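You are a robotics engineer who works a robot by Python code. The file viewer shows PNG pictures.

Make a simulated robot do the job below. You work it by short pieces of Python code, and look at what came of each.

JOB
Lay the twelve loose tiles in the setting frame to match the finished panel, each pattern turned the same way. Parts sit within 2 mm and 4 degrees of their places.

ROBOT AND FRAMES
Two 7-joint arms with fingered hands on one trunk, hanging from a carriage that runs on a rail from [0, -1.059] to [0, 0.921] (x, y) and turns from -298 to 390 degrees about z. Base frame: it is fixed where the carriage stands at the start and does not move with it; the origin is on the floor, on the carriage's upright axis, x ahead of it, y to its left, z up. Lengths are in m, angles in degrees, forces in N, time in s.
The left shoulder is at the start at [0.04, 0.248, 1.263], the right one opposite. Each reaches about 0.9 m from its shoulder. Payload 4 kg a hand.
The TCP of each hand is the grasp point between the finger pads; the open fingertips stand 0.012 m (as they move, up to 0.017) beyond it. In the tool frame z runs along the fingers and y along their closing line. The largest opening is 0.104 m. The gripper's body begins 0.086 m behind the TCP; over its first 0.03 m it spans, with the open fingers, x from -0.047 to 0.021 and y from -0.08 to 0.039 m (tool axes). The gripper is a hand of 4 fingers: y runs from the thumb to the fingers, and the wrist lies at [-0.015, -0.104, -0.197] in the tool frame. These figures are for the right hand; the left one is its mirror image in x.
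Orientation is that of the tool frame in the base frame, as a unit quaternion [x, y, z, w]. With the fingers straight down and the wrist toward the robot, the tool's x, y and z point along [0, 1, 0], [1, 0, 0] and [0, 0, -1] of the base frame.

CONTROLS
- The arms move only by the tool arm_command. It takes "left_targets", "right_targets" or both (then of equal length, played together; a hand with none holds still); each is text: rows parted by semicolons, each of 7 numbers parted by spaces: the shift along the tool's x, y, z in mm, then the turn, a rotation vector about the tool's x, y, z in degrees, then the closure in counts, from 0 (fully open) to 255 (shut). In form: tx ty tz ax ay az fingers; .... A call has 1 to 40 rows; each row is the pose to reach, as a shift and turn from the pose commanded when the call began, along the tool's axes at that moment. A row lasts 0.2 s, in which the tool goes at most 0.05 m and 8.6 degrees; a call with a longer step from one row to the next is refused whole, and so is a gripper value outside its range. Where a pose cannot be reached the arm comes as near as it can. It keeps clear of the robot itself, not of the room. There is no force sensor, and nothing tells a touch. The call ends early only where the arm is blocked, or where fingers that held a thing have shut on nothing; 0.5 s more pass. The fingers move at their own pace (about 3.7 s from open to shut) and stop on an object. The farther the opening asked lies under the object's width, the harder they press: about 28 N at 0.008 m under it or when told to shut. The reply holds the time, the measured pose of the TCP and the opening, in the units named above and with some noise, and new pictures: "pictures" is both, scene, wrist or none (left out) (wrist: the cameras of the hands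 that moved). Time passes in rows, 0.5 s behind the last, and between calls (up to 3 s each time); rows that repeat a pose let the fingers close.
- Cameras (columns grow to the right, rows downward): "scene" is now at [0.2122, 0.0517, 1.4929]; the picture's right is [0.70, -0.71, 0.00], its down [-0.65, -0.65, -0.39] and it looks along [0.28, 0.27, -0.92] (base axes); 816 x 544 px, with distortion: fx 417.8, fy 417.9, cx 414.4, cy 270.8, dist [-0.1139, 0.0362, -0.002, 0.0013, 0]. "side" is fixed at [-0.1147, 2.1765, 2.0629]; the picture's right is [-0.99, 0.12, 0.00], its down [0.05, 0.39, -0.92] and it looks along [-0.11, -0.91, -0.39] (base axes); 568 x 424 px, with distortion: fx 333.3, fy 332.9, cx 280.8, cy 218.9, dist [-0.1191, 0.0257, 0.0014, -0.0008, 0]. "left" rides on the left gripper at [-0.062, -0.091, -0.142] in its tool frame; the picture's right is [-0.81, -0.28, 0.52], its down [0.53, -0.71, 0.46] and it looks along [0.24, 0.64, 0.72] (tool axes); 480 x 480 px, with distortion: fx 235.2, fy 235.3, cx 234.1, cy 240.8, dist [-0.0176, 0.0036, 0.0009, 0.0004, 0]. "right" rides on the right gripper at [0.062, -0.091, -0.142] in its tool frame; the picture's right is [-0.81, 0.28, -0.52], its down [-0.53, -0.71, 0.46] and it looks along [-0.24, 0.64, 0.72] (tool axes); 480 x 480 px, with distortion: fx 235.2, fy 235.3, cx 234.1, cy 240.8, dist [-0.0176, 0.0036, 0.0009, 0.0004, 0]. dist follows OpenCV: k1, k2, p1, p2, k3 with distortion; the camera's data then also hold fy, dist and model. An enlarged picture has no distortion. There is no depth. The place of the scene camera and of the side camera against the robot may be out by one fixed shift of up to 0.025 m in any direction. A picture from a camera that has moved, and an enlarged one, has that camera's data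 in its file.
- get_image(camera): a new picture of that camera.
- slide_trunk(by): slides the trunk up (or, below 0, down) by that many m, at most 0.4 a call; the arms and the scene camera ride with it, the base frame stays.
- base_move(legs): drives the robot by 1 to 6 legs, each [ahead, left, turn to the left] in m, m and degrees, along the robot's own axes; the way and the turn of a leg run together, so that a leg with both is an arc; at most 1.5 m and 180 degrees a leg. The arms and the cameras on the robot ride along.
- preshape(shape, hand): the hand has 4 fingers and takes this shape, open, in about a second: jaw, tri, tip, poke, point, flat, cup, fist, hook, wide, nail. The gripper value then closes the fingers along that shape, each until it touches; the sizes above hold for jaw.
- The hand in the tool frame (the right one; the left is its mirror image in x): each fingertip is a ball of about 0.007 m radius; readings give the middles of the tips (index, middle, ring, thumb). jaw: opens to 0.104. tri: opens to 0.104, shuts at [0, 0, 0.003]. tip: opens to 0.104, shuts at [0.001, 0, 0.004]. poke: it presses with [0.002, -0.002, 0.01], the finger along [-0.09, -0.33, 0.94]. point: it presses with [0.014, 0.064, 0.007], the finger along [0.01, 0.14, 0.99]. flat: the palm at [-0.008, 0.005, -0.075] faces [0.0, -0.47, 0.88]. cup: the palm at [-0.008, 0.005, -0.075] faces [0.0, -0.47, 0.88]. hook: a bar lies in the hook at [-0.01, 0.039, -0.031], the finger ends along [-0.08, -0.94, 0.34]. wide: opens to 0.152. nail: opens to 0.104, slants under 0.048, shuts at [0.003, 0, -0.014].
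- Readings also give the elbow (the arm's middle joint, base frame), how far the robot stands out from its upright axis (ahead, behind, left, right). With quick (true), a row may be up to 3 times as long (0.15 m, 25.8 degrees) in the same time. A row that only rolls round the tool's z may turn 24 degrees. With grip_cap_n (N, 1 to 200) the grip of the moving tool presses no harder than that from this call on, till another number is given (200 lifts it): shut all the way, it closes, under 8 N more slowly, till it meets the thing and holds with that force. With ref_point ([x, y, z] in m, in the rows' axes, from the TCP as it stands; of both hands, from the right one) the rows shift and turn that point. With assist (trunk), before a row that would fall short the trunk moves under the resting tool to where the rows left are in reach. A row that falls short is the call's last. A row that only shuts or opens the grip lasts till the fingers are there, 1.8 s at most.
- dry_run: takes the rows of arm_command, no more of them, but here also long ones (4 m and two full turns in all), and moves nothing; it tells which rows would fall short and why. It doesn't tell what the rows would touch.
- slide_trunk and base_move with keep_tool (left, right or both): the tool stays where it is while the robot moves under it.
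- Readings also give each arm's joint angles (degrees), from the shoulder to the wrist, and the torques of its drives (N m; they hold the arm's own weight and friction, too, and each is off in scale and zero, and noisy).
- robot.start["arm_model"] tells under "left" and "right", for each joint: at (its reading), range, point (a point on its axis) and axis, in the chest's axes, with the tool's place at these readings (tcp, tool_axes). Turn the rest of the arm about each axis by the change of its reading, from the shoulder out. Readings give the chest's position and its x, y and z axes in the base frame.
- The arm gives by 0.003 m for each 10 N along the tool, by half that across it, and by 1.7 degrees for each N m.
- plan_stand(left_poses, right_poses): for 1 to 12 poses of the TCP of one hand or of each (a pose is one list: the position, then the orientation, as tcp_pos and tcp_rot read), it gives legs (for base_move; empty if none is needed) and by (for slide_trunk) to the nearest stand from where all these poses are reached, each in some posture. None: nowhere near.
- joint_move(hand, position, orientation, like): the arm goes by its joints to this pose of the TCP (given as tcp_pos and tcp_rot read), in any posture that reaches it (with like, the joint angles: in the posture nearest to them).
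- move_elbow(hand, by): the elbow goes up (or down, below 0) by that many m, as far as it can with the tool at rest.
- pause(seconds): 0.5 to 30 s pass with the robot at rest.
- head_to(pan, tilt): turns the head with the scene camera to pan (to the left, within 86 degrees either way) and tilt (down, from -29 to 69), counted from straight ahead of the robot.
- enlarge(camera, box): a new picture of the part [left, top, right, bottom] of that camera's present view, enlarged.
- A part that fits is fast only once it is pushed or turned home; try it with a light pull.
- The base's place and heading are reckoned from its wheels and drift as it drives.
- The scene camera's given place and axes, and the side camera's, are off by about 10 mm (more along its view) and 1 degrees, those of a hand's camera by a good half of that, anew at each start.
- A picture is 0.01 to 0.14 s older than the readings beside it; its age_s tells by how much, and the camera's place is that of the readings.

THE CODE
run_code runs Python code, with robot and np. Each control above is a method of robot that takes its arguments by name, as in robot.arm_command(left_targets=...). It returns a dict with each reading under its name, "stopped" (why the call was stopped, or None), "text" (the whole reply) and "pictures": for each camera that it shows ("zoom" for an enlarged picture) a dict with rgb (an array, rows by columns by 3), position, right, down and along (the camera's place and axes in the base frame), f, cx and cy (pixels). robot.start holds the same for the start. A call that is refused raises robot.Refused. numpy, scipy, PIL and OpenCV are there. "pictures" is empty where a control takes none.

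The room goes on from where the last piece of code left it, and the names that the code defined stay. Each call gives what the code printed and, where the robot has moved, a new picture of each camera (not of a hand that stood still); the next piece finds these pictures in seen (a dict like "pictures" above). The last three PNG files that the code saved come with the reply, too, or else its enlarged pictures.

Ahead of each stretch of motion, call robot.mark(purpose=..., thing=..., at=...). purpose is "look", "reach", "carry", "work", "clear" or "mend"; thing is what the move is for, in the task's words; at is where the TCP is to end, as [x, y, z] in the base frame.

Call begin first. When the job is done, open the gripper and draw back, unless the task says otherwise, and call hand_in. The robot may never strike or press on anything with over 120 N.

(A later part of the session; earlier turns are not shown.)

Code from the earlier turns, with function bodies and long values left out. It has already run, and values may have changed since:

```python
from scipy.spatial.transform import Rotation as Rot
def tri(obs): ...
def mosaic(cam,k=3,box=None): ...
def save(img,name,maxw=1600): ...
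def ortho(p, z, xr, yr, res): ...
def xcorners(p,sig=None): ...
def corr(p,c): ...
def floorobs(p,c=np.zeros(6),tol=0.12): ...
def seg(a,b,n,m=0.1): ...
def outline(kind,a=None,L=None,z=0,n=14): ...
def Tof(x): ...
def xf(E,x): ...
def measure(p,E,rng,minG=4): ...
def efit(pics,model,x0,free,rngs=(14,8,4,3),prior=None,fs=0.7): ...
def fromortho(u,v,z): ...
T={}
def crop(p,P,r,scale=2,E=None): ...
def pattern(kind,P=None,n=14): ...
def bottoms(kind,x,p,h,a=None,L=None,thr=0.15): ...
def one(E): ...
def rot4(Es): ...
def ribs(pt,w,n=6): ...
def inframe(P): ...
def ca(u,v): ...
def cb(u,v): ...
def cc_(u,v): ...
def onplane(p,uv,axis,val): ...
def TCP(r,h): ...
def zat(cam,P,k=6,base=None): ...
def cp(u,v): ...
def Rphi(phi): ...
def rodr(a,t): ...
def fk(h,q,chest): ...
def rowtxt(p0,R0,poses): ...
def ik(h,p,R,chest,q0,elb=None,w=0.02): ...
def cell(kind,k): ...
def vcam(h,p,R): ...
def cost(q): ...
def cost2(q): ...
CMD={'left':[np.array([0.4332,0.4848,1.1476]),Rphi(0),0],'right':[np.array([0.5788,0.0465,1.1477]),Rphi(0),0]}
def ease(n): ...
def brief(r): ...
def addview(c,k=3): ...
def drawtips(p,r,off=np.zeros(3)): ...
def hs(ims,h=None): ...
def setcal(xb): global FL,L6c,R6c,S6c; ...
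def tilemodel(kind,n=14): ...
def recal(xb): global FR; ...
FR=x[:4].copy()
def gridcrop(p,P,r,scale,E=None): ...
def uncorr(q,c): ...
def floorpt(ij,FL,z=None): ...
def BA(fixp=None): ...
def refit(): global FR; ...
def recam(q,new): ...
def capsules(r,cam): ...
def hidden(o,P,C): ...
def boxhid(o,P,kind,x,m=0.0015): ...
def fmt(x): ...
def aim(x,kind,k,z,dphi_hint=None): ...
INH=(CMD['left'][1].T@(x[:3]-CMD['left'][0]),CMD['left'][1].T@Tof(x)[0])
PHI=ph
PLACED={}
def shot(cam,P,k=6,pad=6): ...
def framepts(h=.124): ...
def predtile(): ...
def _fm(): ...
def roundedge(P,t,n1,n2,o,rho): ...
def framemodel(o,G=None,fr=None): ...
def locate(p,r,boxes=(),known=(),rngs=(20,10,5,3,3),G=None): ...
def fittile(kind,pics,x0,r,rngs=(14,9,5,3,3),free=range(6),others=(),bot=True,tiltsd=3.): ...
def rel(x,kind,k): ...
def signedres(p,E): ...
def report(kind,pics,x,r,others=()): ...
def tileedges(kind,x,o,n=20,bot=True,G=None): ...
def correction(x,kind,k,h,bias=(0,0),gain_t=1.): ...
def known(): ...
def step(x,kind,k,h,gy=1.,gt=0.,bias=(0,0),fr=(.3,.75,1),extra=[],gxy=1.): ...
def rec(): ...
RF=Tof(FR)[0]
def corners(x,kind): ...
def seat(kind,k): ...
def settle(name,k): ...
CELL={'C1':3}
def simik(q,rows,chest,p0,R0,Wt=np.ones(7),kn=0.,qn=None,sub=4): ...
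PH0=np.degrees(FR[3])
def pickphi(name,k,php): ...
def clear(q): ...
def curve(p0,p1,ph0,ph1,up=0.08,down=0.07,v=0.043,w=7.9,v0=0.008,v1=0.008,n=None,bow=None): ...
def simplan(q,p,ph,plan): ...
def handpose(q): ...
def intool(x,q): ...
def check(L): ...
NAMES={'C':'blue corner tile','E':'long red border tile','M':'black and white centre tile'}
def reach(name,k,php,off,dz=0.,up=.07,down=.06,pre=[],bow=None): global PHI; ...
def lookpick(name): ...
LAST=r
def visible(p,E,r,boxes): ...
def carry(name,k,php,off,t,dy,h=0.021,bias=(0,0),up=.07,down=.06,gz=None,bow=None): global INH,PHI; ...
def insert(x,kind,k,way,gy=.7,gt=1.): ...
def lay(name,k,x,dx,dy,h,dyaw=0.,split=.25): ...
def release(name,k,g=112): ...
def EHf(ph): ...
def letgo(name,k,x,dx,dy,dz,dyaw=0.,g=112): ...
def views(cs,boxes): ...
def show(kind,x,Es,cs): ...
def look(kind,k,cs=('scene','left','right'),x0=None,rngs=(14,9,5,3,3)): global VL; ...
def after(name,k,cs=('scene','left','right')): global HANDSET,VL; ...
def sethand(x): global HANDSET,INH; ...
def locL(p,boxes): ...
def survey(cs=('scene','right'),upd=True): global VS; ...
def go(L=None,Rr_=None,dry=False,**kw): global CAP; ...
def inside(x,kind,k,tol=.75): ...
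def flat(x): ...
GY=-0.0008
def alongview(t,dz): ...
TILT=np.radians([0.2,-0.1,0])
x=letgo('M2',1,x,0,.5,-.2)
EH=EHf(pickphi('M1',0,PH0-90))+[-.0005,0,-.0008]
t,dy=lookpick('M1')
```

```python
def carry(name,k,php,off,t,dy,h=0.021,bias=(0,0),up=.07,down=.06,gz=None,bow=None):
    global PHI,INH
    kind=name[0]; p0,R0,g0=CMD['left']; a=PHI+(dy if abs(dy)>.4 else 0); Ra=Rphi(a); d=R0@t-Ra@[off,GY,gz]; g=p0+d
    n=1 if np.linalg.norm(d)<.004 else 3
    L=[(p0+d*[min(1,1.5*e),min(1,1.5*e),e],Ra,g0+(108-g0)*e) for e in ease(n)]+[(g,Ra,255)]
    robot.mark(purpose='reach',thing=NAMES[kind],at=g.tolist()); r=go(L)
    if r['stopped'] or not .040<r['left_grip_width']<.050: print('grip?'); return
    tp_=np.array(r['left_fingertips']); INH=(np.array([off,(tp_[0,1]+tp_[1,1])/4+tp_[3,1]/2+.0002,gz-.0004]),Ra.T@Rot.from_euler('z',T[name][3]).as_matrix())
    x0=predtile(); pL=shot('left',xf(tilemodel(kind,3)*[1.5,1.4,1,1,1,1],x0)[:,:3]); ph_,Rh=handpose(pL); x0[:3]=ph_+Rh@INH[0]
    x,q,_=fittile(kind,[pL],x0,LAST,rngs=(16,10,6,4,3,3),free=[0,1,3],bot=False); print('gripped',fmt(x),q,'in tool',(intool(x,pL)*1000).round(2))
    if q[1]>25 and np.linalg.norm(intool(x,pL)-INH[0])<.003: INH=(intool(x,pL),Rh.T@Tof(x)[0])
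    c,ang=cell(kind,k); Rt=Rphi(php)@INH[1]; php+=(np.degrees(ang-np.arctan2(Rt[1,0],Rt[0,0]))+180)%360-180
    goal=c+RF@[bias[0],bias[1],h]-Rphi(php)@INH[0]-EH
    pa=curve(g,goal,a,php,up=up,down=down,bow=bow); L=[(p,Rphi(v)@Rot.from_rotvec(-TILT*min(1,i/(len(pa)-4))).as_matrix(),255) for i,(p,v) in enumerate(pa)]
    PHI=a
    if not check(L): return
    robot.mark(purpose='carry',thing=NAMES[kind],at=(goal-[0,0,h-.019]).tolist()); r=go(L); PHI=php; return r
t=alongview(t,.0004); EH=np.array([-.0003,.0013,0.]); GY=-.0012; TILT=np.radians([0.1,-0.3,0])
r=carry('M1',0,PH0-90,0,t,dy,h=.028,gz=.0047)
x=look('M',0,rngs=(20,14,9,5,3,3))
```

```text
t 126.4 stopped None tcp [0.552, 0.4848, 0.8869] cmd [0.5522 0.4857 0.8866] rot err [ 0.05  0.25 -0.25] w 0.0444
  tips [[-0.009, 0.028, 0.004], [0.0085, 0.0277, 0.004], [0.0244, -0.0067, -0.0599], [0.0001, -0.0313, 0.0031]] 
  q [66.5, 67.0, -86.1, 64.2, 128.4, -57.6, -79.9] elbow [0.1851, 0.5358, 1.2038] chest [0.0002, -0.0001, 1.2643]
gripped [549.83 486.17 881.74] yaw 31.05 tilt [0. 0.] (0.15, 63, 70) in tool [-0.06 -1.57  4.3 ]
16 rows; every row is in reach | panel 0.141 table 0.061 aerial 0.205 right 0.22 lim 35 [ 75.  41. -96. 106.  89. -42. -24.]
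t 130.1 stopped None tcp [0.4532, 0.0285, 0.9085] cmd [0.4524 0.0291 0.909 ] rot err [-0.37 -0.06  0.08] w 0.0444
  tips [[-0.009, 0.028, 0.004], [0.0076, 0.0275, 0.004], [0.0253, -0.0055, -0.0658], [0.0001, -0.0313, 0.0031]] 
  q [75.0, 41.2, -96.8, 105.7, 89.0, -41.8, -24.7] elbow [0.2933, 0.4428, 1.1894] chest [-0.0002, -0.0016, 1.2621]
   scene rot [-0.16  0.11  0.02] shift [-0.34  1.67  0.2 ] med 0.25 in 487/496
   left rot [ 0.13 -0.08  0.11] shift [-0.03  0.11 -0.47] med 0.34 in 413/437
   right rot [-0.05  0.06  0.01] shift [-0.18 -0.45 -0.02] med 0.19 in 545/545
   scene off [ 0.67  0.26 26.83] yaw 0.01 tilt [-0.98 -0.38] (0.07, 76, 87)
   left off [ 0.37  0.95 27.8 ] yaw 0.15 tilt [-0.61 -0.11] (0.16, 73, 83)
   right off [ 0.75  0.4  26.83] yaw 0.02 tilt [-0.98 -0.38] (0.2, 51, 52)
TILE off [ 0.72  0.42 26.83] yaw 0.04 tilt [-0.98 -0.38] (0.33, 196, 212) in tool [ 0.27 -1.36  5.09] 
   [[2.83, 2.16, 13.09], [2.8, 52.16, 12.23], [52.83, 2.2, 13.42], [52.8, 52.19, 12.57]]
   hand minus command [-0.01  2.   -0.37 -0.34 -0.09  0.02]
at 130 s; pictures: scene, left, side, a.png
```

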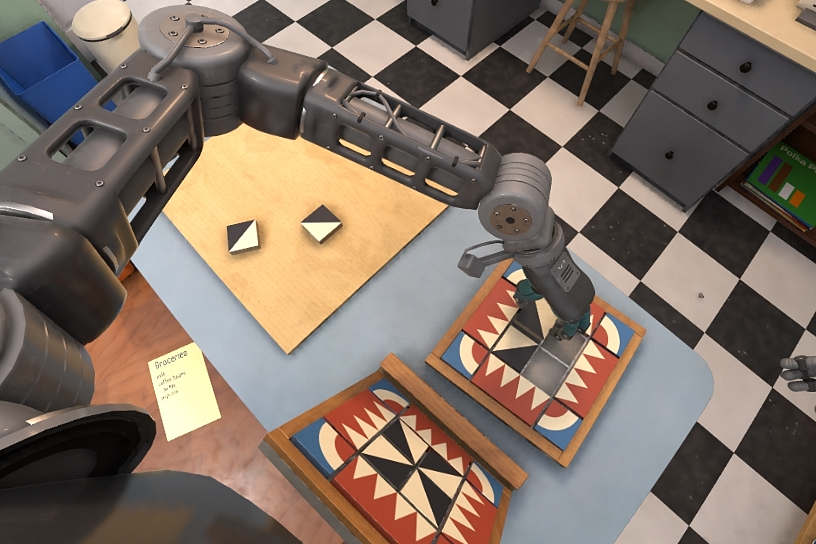

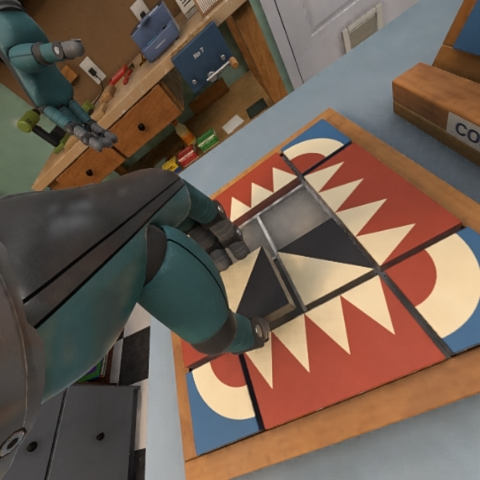

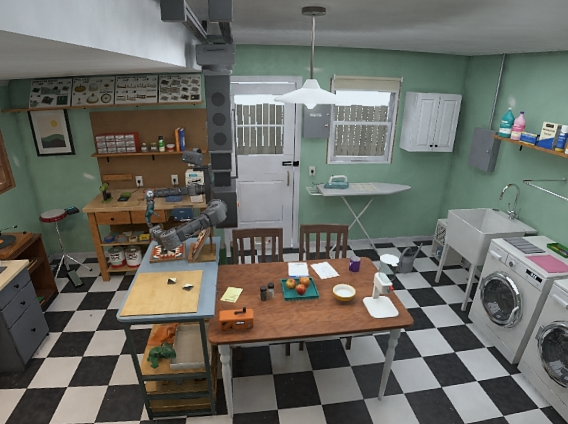

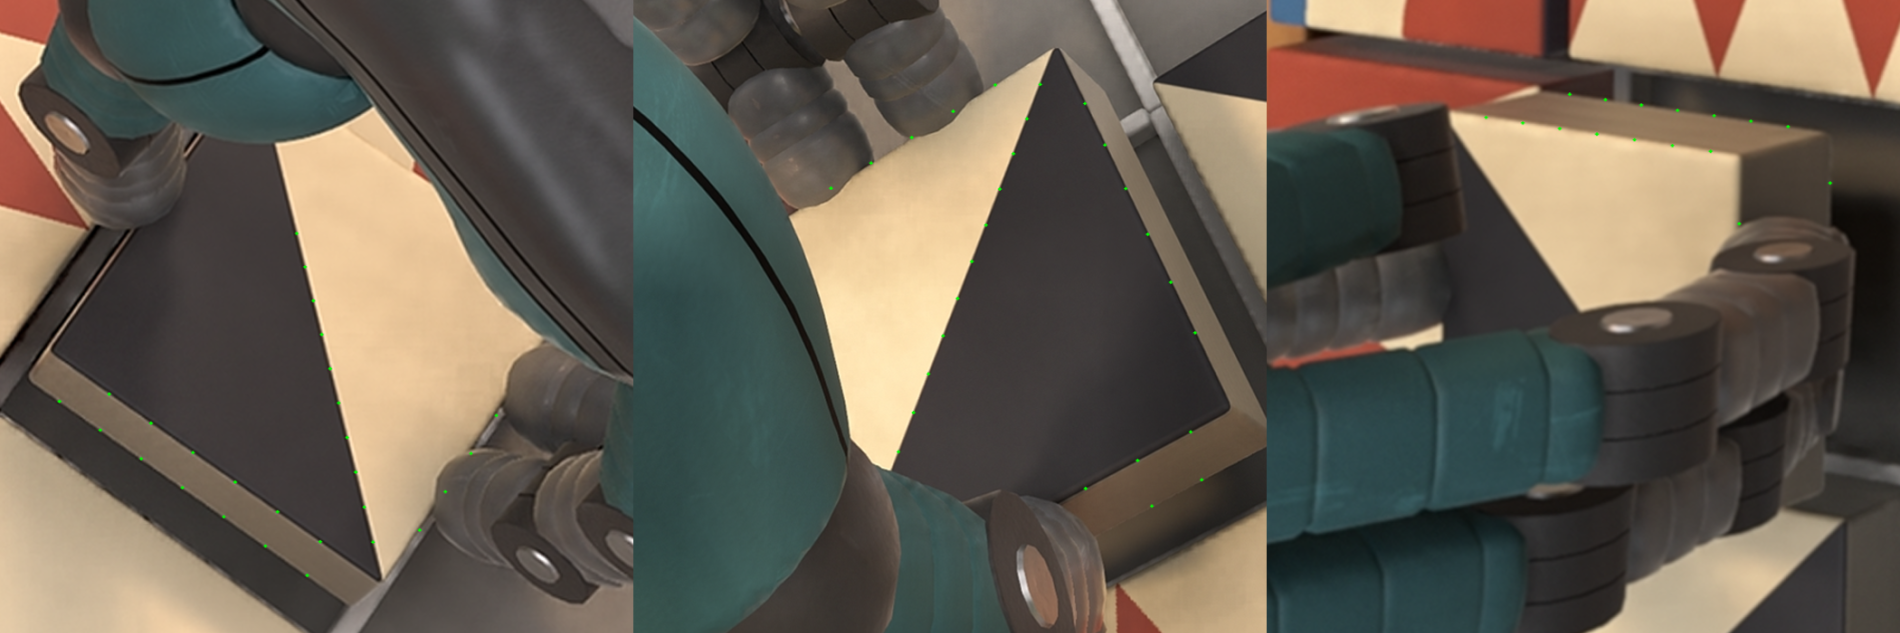

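```python
r=insert(x,'M',0,[(.25,.2,24),(.25,.2,20.3),(.25,.2,18.9),(.25,.2,18.7)],gy=0,gt=.7)
x=look('M',0)
if inside(x,'M',0,.45): x=release('M1',0)
```

```text
t 131.0 stopped None tcp [0.4522, 0.029, 0.9001] cmd [0.452  0.0287 0.9008] rot err [-0.01 -0.12 -0.03] w 0.0444
  tips [[-0.009, 0.028, 0.004], [0.0076, 0.0275, 0.004], [0.0253, -0.0055, -0.0658], [0.0001, -0.0313, 0.0031]] 
  q [74.7, 40.3, -97.4, 104.9, 88.1, -42.2, -24.1] elbow [0.2984, 0.4344, 1.188] chest [-0.0002, -0.0017, 1.2621]
   scene rot [-0.16  0.13  0.02] shift [-0.27  1.95  0.14] med 0.24 in 485/493
   left rot [ 0.05  0.02 -0.04] shift [ 0.1   0.25 -0.01] med 0.35 in 410/433
   right rot [-0.04  0.06  0.02] shift [-0.14 -0.43  0.01] med 0.19 in 537/538
   scene off [-0.01 -0.13 18.58] yaw -0.06 tilt [-0.21 -0.18] (0.11, 76, 83)
   left off [-0.35  0.58 19.68] yaw 0.14 tilt [0.52 0.23] (0.16, 77, 82)
   right off [ 0.06 -0.08 18.58] yaw 0.16 tilt [-0.21 -0.18] (0.22, 52, 53)
TILE off [ 0.02 -0.06 18.58] yaw 0.01 tilt [-0.21 -0.18] (0.3, 185, 205) in tool [ 0.26 -1.29  5.15] 
   [[2.07, 1.89, 4.59], [2.06, 51.89, 4.41], [52.07, 1.9, 4.75], [52.06, 51.9, 4.57]]
   hand minus command [-0.22  1.77 -0.42  0.05 -0.12  0.04]
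t 132.1 stopped None tcp [0.4521, 0.0289, 0.9005] cmd [0.452  0.0287 0.9008] rot err [-0.01 -0.12 -0.03] w 0.0587
  tips [[-0.009, 0.0357, 0.0038], [0.0083, 0.0362, 0.0041], [0.025, -0.0068, -0.0571], [-0.0001, -0.0376, 0.0032]] 
  q [74.7, 40.3, -97.4, 104.9, 88.1, -42.2, -24.0] elbow [0.2984, 0.4344, 1.188] chest [-0.0002, -0.0017, 1.2621]
M1 RESTS off [-0.11 -0.54 10.08] yaw 0.33 tilt [-0.11 -0.8 ] (0.38, 159, 173)
at 132 s; pictures: scene, left, side, a.png
```

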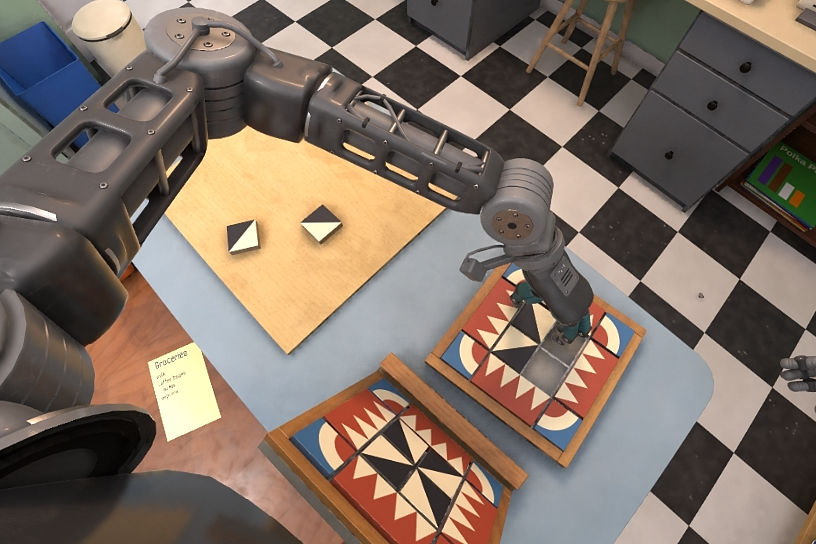

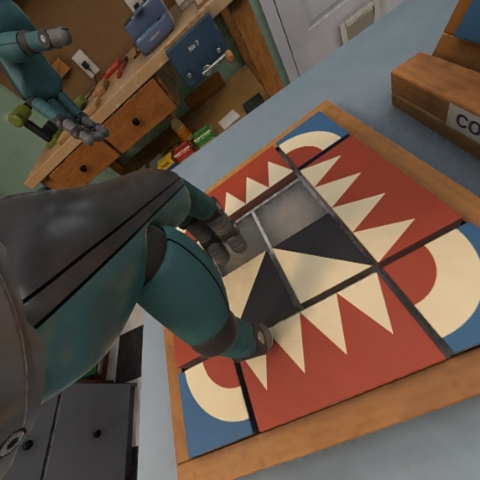

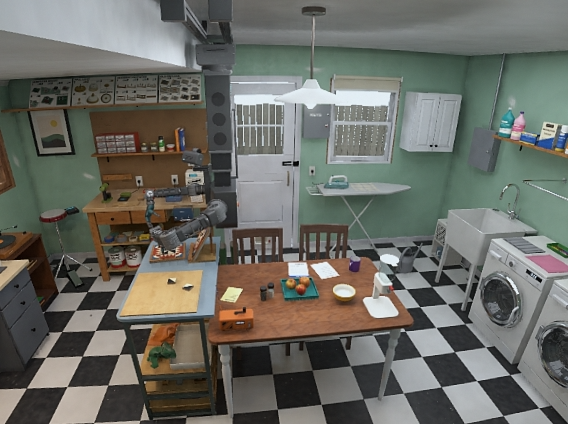

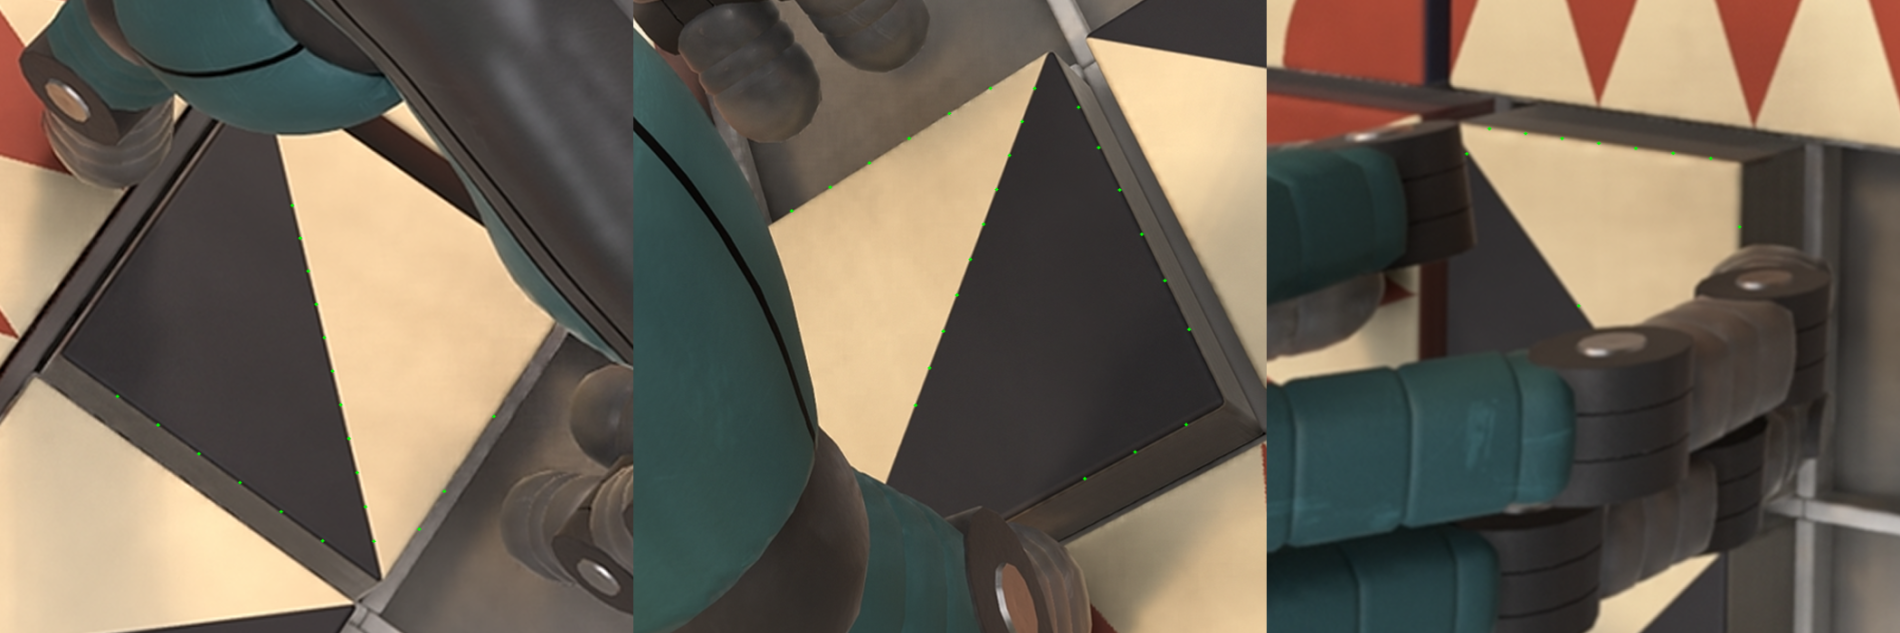

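```python
def survey(cs=('scene','right'),upd=()):
    global VS
    VS={c:locate(shot(c,framepts()),LAST,(),known(),rngs=(7,5,3,3)) for c in cs}
    for c in cs: print('  ',VS[c]['_q'])
    for name in PLACED:
        x,q,_=fittile(name[0],list(VS.values()),PLACED[name],LAST,bot=False,rngs=(6,4,3,3)); print(name,rel(x,name[0],CELL[name]),q)
        if name in upd and abs(x[2]-FR[2]-.0101)<.0007:
            x[2]=FR[2]+.0101; x[4:6]=0; PLACED[name]=fittile(name[0],list(VS.values()),x,LAST,bot=False,rngs=(4,3,3),free=[0,1,3])[0]
EH=EHf(pickphi('M3',2,PH0-180))+[0,0,-.0008]
r=reach('M3',2,PH0-180,0,dz=.002)
t,dy=lookpick('M3'); survey(upd=['M1'])
```

```text
14 rows; every row is in reach | panel 0.141 table 0.056 aerial 0.185 right 0.23 lim 23 [ 69.  93. -98. 111. 122. -56. -92.]
t 135.4 stopped None tcp [0.3374, 0.3887, 0.8873] cmd [0.3376 0.3872 0.8879] rot err [-0.11  0.11  0.35] w 0.0667
  tips [[-0.0077, 0.0401, 0.0045], [0.0088, 0.0405, 0.0041], [0.0247, -0.0071, -0.0553], [-0.0002, -0.041, 0.0036]] 
  q [63.8, 92.6, -93.6, 110.8, 122.8, -55.7, -92.3] elbow [0.0528, 0.5736, 1.2538] chest [-0.0002, -0.0017, 1.2625]
left [337.02 388.24 881.32] yaw -90.21 tilt [0. 0.] (0.2, 67, 76) 
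scene [337.24 390.41 880.95] yaw -90.06 tilt [0. 0.] (0.24, 48, 49) 
in tool [1.06 0.01 5.95] yaw -0.3 implied hand-cmd [-1.64  2.52 -0.95]
   scene rot [-0.11  0.05  0.03] shift [-0.33  0.91  0.51] med 0.23 in 706/723
   right rot [-0.05  0.07  0.01] shift [-0.07 -0.41  0.02] med 0.22 in 674/681
C1 off [ 0.23  0.33 10.14] yaw -0.17 tilt [-0.18  0.08] (0.19, 245, 245)
C2 off [-0.05 -0.04 10.16] yaw 0.46 tilt [-0.18  0.14] (0.18, 225, 225)
C3 off [ 0.59 -0.11 10.12] yaw 0.07 tilt [-0.14  0.01] (0.2, 245, 245)
C4 off [ 0.31  0.29 10.2 ] yaw -0.36 tilt [-0.15  0.01] (0.18, 245, 245)
E3 off [ 0.28  0.43 10.13] yaw 0.02 tilt [-0.11  0.11] (0.16, 285, 285)
E2 off [ 0.58 -0.57 10.06] yaw 0.05 tilt [ 0.09 -0.02] (0.12, 250, 265)
E1 off [ 0.25  0.35 10.02] yaw 0.02 tilt [0.22 0.01] (0.14, 265, 265)
E4 off [ 0.58  0.58 10.12] yaw 0.04 tilt [-0.03 -0.02] (0.1, 256, 265)
M2 off [-0.27  0.46 10.12] yaw 0.04 tilt [0.1  0.06] (0.13, 225, 225)
M1 off [-0.16 -0.47 10.09] yaw 0.01 tilt [-0.11 -0.12] (0.29, 221, 221)
at 135 s; pictures: scene, left, side, a.png
```

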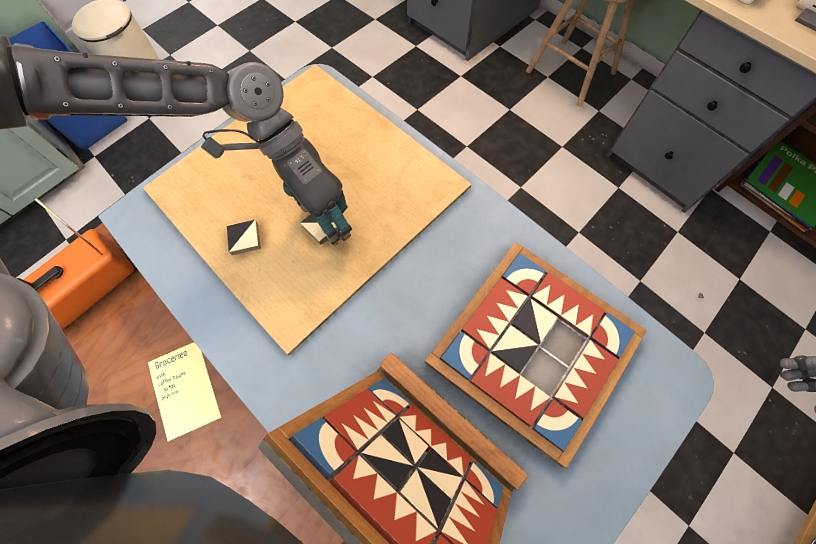

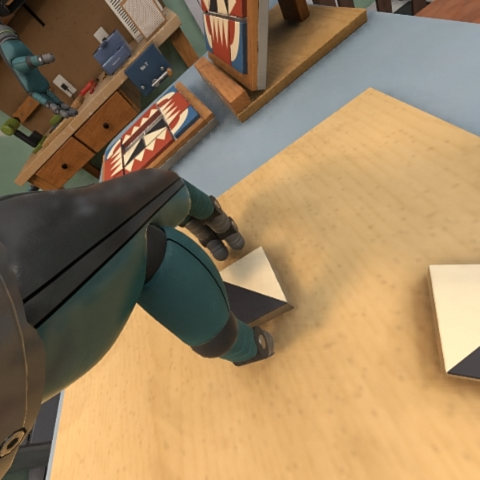

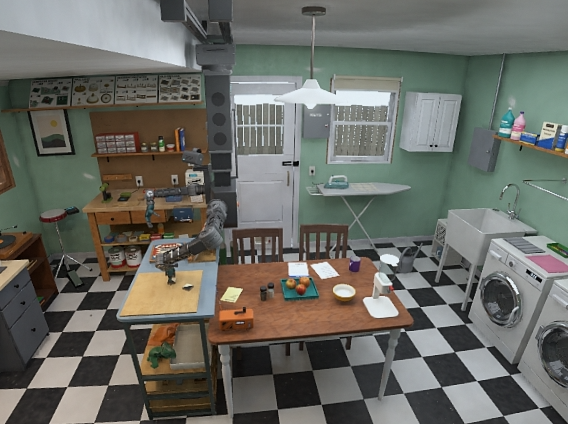

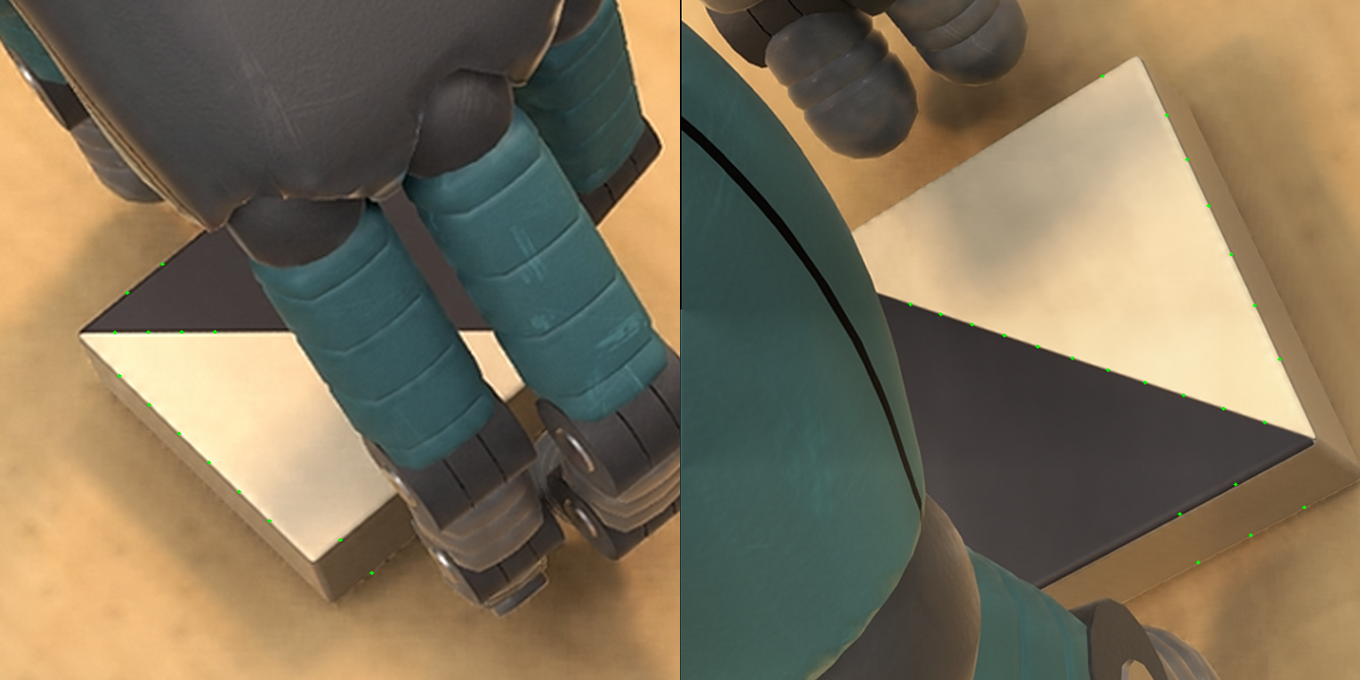

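```python
t=alongview(t,.0003); EH=np.array([.0015,.0026,.0001]); TILT=np.radians([0.,-0.1,0])
r=carry('M3',2,PH0-180,0,t,dy,h=.028,gz=.0047)
x=look('M',2,rngs=(20,14,9,5,3,3))
```

```text
t 137.1 stopped None tcp [0.3375, 0.3863, 0.8852] cmd [0.3388 0.3858 0.8863] rot err [-0.11  0.11 -0.22] w 0.0449
  tips [[-0.0095, 0.0291, 0.0042], [0.0085, 0.0281, 0.0038], [0.025, -0.0071, -0.0588], [0.0002, -0.0322, 0.003]] 
  q [63.7, 92.1, -93.6, 110.5, 122.7, -55.8, -92.5] elbow [0.056, 0.5747, 1.2546] chest [-0.0002, -0.0017, 1.2625]
gripped [337.88 386.64 879.69] yaw -89.95 tilt [0. 0.] (0.17, 68, 68) in tool [-0.33 -0.32  4.3 ]
16 rows; every row is in reach | panel 0.106 table 0.062 aerial 0.188 right 0.15 lim 22 [  73.   10.  -93.   77.  111.  -92. -108.]
t 140.7 stopped None tcp [0.402, -0.0326, 0.9087] cmd [ 0.4024 -0.0307  0.9089] rot err [-0.14 -0.08  0.16] w 0.0443
  tips [[-0.0092, 0.0279, 0.0034], [0.0083, 0.0284, 0.0054], [0.0244, -0.004, -0.066], [0.0002, -0.0322, 0.003]] 
  q [75.1, 10.1, -95.0, 77.0, 112.7, -90.3, -108.5] elbow [0.353, 0.2752, 1.1773] chest [-0.0003, -0.0018, 1.2626]
   scene rot [-0.1   0.12 -0.01] shift [-0.97  1.39  0.06] med 0.26 in 473/477
   left rot [ 0.16 -0.07  0.06] shift [ 0.46 -0.04 -0.23] med 0.47 in 392/417
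   right rot [-0.05  0.07  0.  ] shift [ 0.01 -0.47  0.02] med 0.19 in 474/477
   left off [-0.87 -1.18 27.14] yaw -0.00 tilt [-0.25  0.36] (0.27, 73, 81)
   right off [-0.17 -0.81 28.44] yaw 0.01 tilt [-0.13 -0.55] (0.24, 98, 101)
TILE off [-0.17 -0.8  28.44] yaw -0.08 tilt [-0.13 -0.55] (0.38, 195, 200) in tool [-0.48 -1.17  4.2 ] 
   [[-2.01, -2.86, 14.62], [-2.08, -52.86, 14.73], [-52.0, -2.79, 14.14], [-52.07, -52.79, 14.25]]
   hand minus command [ 0.58  1.56  0.43 -0.09 -0.12  0.11]
at 141 s; pictures: scene, left, side, a.png
```

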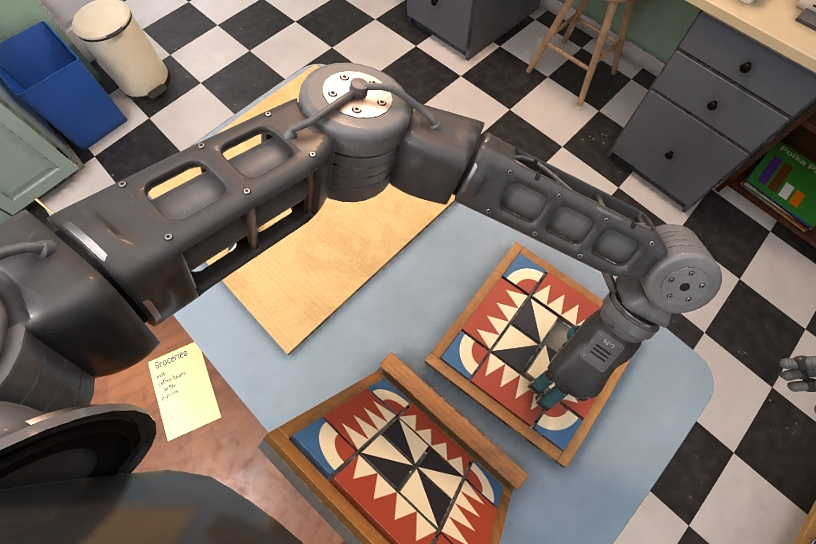

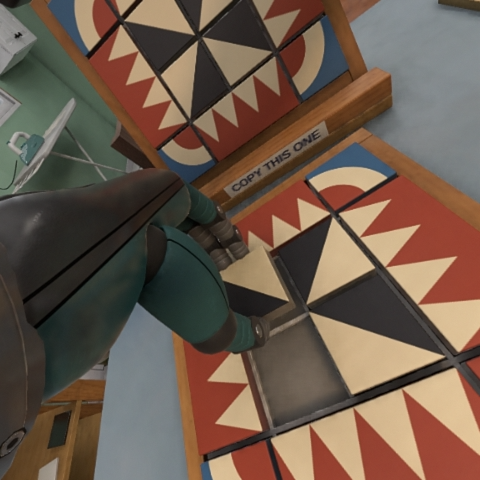

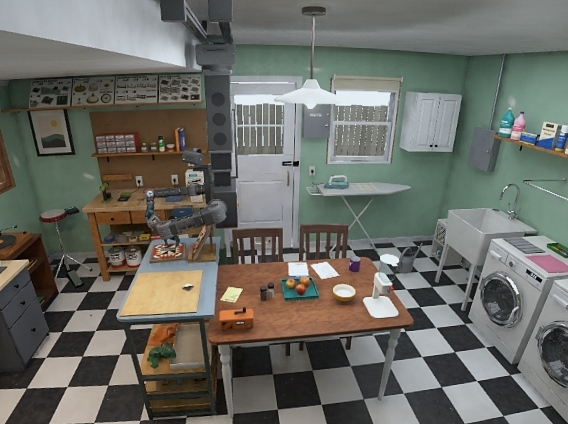

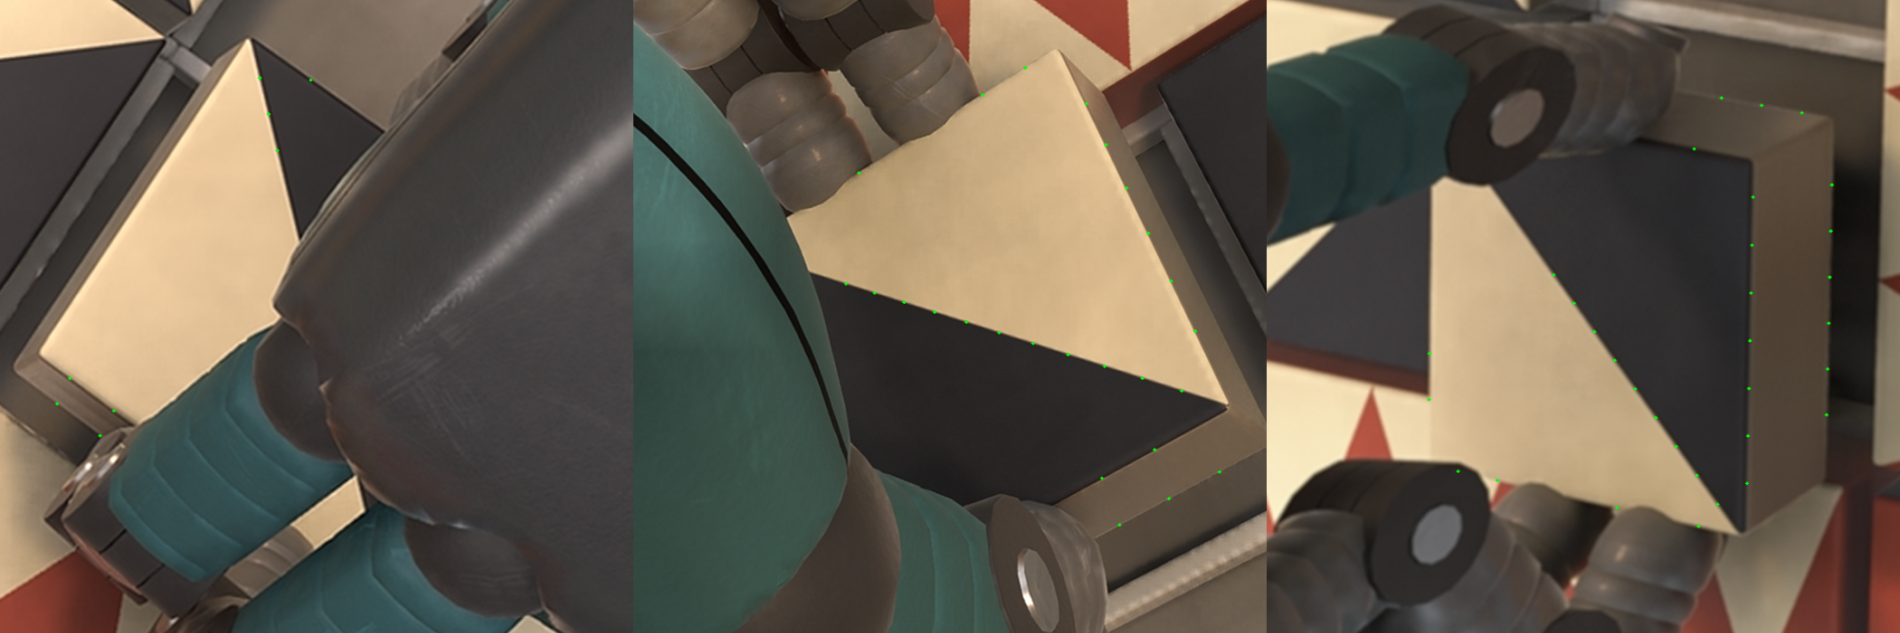

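```python
r=insert(x,'M',2,[(-.15,-.2,25),(-.15,-.2,21.3),(-.15,-.2,19.9),(-.15,-.2,19.7)],gy=0,gt=0)
x=look('M',2)
if inside(x,'M',2,.45): x=release('M3',2)
```

```text
t 141.5 stopped None tcp [0.4013, -0.0306, 0.8995] cmd [ 0.4024 -0.0301  0.9001] rot err [-0.13 -0.24  0.16] w 0.0443
  tips [[-0.0092, 0.0279, 0.0034], [0.0083, 0.0284, 0.0054], [0.0244, -0.004, -0.066], [0.0002, -0.0322, 0.003]] 
  q [74.4, 10.0, -95.3, 76.3, 112.1, -90.0, -109.1] elbow [0.3534, 0.2731, 1.1725] chest [-0.0002, -0.0017, 1.2626]
   scene rot [-0.05  0.09 -0.  ] shift [-1.12  0.76  0.22] med 0.27 in 462/464
   left rot [ 0.03 -0.05  0.05] shift [-0.02  0.04 -0.31] med 0.48 in 406/420
   right rot [-0.04  0.06  0.01] shift [-0.13 -0.41 -0.07] med 0.19 in 461/465
   left off [ 0.7   0.26 19.19] yaw 0.11 tilt [0.06 0.17] (0.29, 78, 91)
   right off [ 1.35  0.59 20.32] yaw 0.01 tilt [ 0.03 -0.65] (0.13, 79, 85)
TILE off [ 1.3   0.6  20.32] yaw 0.07 tilt [ 0.03 -0.65] (0.35, 181, 191) in tool [-0.52 -1.23  4.13] 
   [[-0.57, -1.37, 6.62], [-0.51, -51.37, 6.6], [-50.57, -1.42, 6.05], [-50.51, -51.42, 6.03]]
   hand minus command [ 1.87  2.47  0.98 -0.05 -0.23  0.25]
at 142 s; pictures: scene, left, side, a.png
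```

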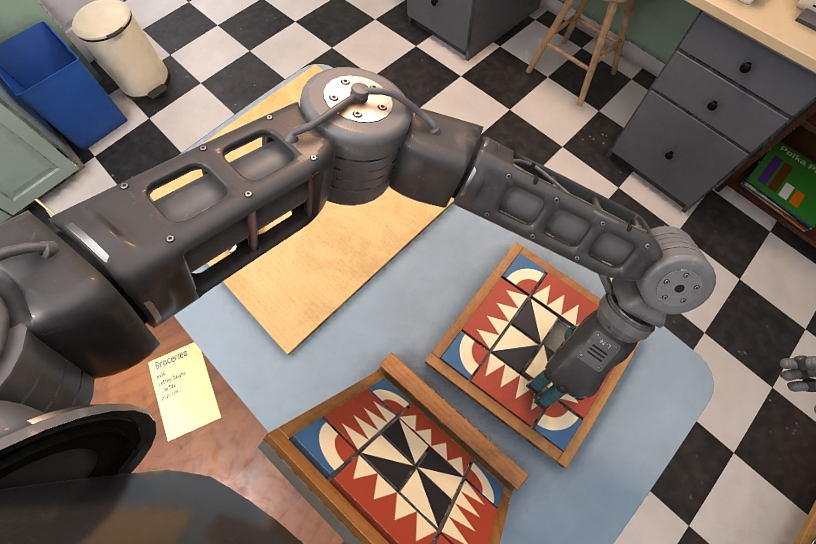

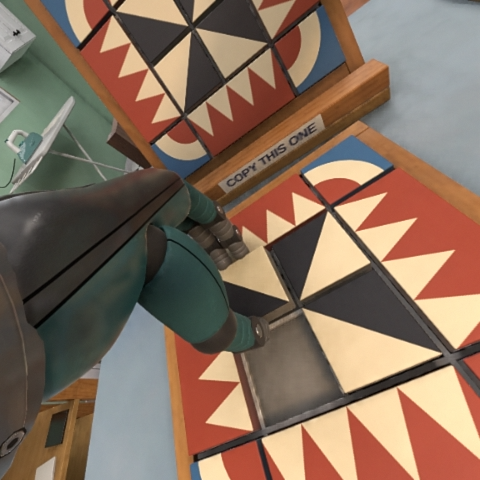

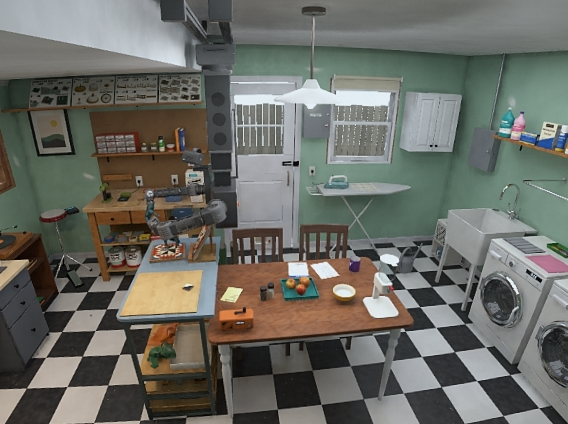

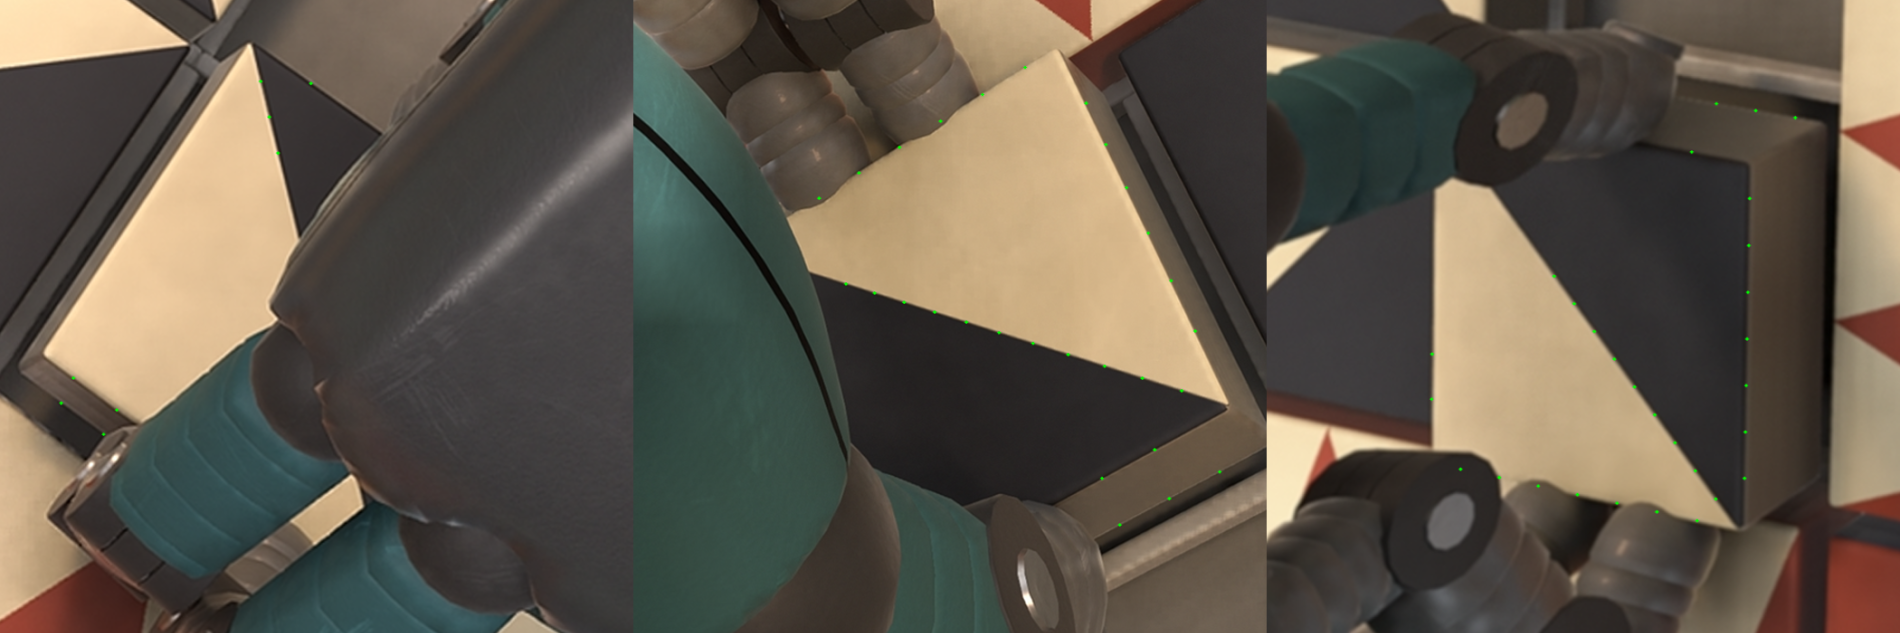

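```python
sethand(x); lay('M3',2,x,-1.15,-.5,19.7,split=1)
x=look('M',2)
if inside(x,'M',2,.5): x=release('M3',2)
```

```text
t 142.0 stopped None tcp [0.4013, -0.0309, 0.9002] cmd [ 0.4013 -0.0307  0.8995] rot err [-0.06  0.    0.16] w 0.0444
  tips [[-0.0092, 0.0279, 0.0034], [0.0083, 0.0284, 0.0054], [0.0244, -0.004, -0.066], [0.0002, -0.0322, 0.003]] 
  q [74.3, 9.9, -95.3, 76.2, 112.0, -89.9, -109.1] elbow [0.3534, 0.2731, 1.1725] chest [-0.0001, -0.0017, 1.2626]
   scene rot [-0.07  0.13 -0.01] shift [-1.21  1.15  0.07] med 0.26 in 461/461
   left rot [ 0.07 -0.12  0.12] shift [0.25 0.22 0.02] med 0.46 in 374/407
   right rot [-0.06  0.06  0.01] shift [-0.08 -0.46 -0.12] med 0.21 in 462/469
   scene off [ 0.75 -0.2  19.73] yaw 0.09 tilt [ 0.22 -0.53] (0.12, 46, 46)
   left off [ 0.   -0.42 18.7 ] yaw -0.04 tilt [0.06 0.18] (0.25, 76, 86)
   right off [ 0.73 -0.18 19.73] yaw -0.13 tilt [ 0.22 -0.53] (0.18, 82, 86)
TILE off [ 0.62 -0.19 19.73] yaw 0.03 tilt [ 0.22 -0.53] (0.31, 202, 211) in tool [-0.43 -1.42  4.02] 
   [[-1.27, -2.12, 6.06], [-1.24, -52.12, 5.87], [-51.26, -2.15, 5.59], [-51.23, -52.15, 5.41]]
   hand minus command [ 2.17  2.31  0.9  -0.08 -0.2   0.16]
at 142 s; pictures: scene, side, a.png
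```

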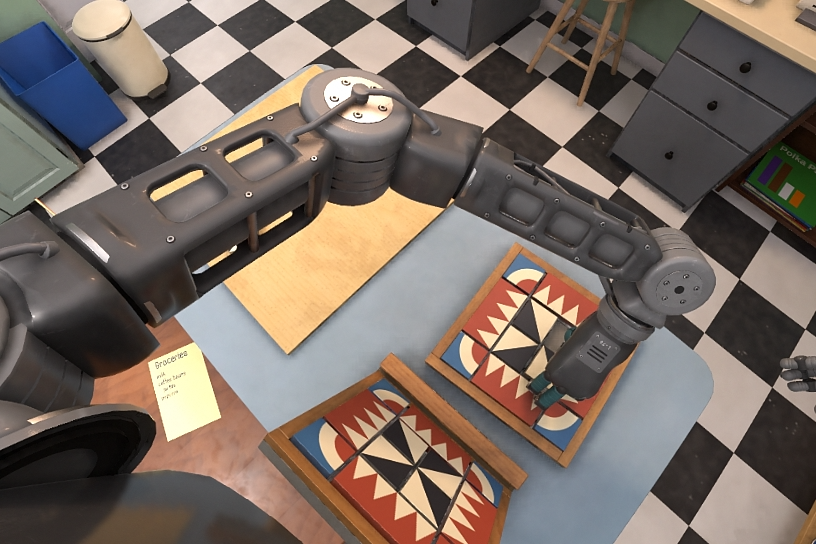

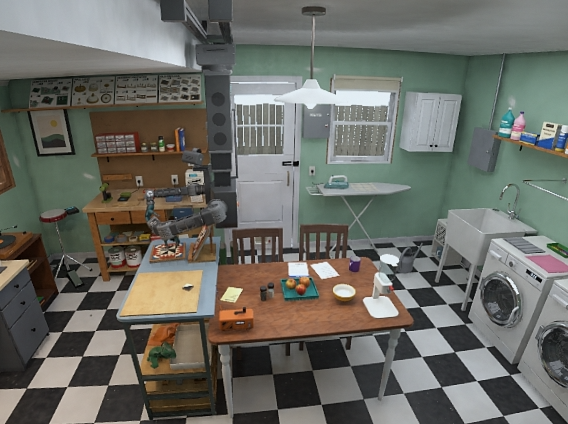

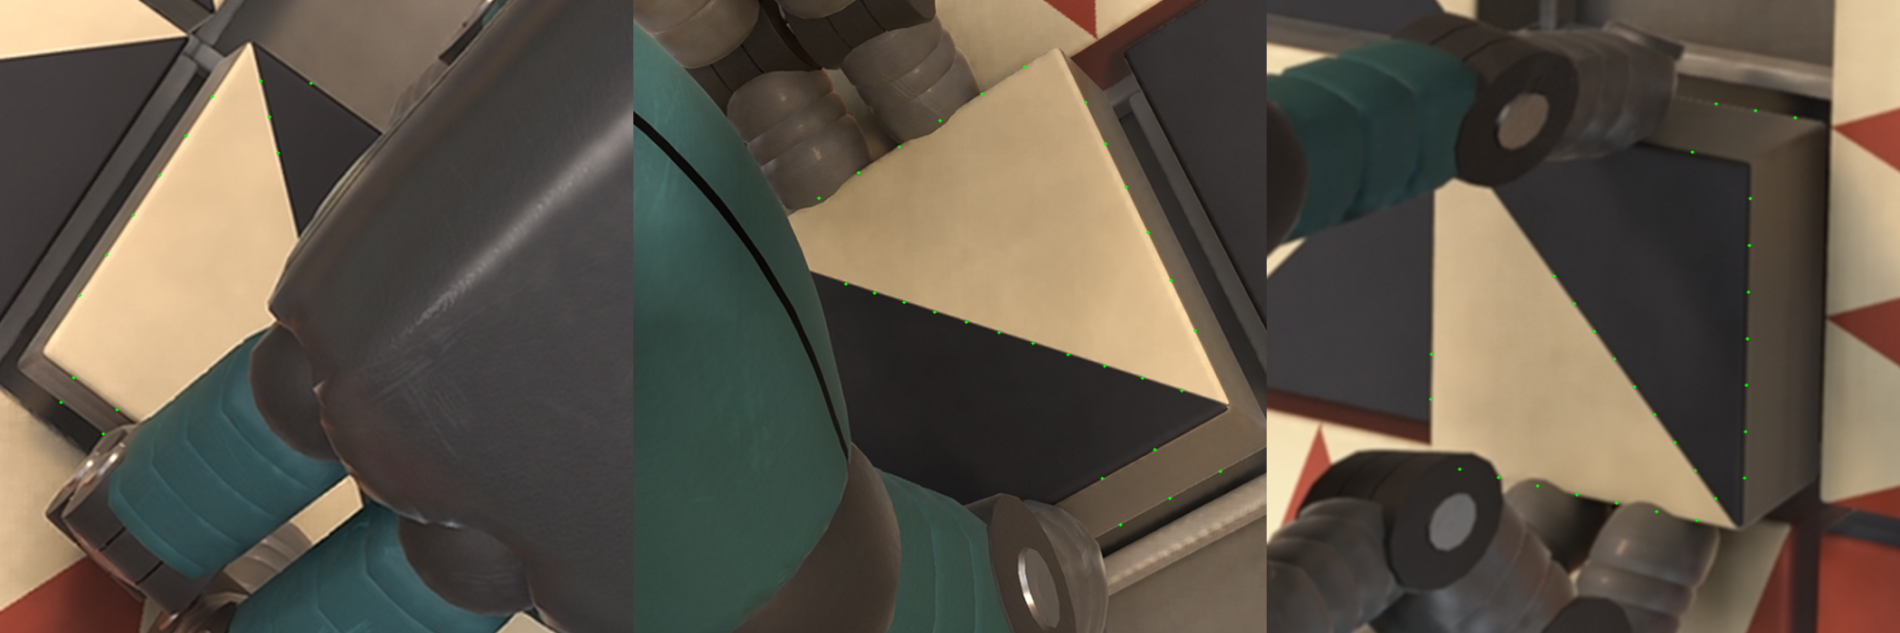

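```python
x=letgo('M3',2,x,-.5,.05,0)
```

```text
t 143.5 stopped None tcp [0.4014, -0.0313, 0.8986] cmd [ 0.4008 -0.0307  0.8995] rot err [-0.06  0.    0.16] w 0.0603
  tips [[-0.0095, 0.0364, 0.0034], [0.0089, 0.0392, 0.0037], [0.0251, -0.0071, -0.0561], [0.0004, -0.0368, 0.0029]] 
  q [75.2, 10.0, -96.5, 76.6, 113.1, -89.1, -109.3] elbow [0.3554, 0.2734, 1.1799] chest [-0.001, 0.0001, 1.2637]
M3 RESTS off [ 0.31  0.3  10.05] yaw -0.14 tilt [ 0.17 -0.07] (0.25, 185, 187)
   hand minus command [ 1.79  2.81  0.89 -0.08 -0.21  0.2 ]
at 143 s; pictures: scene, left, side, a.png
```

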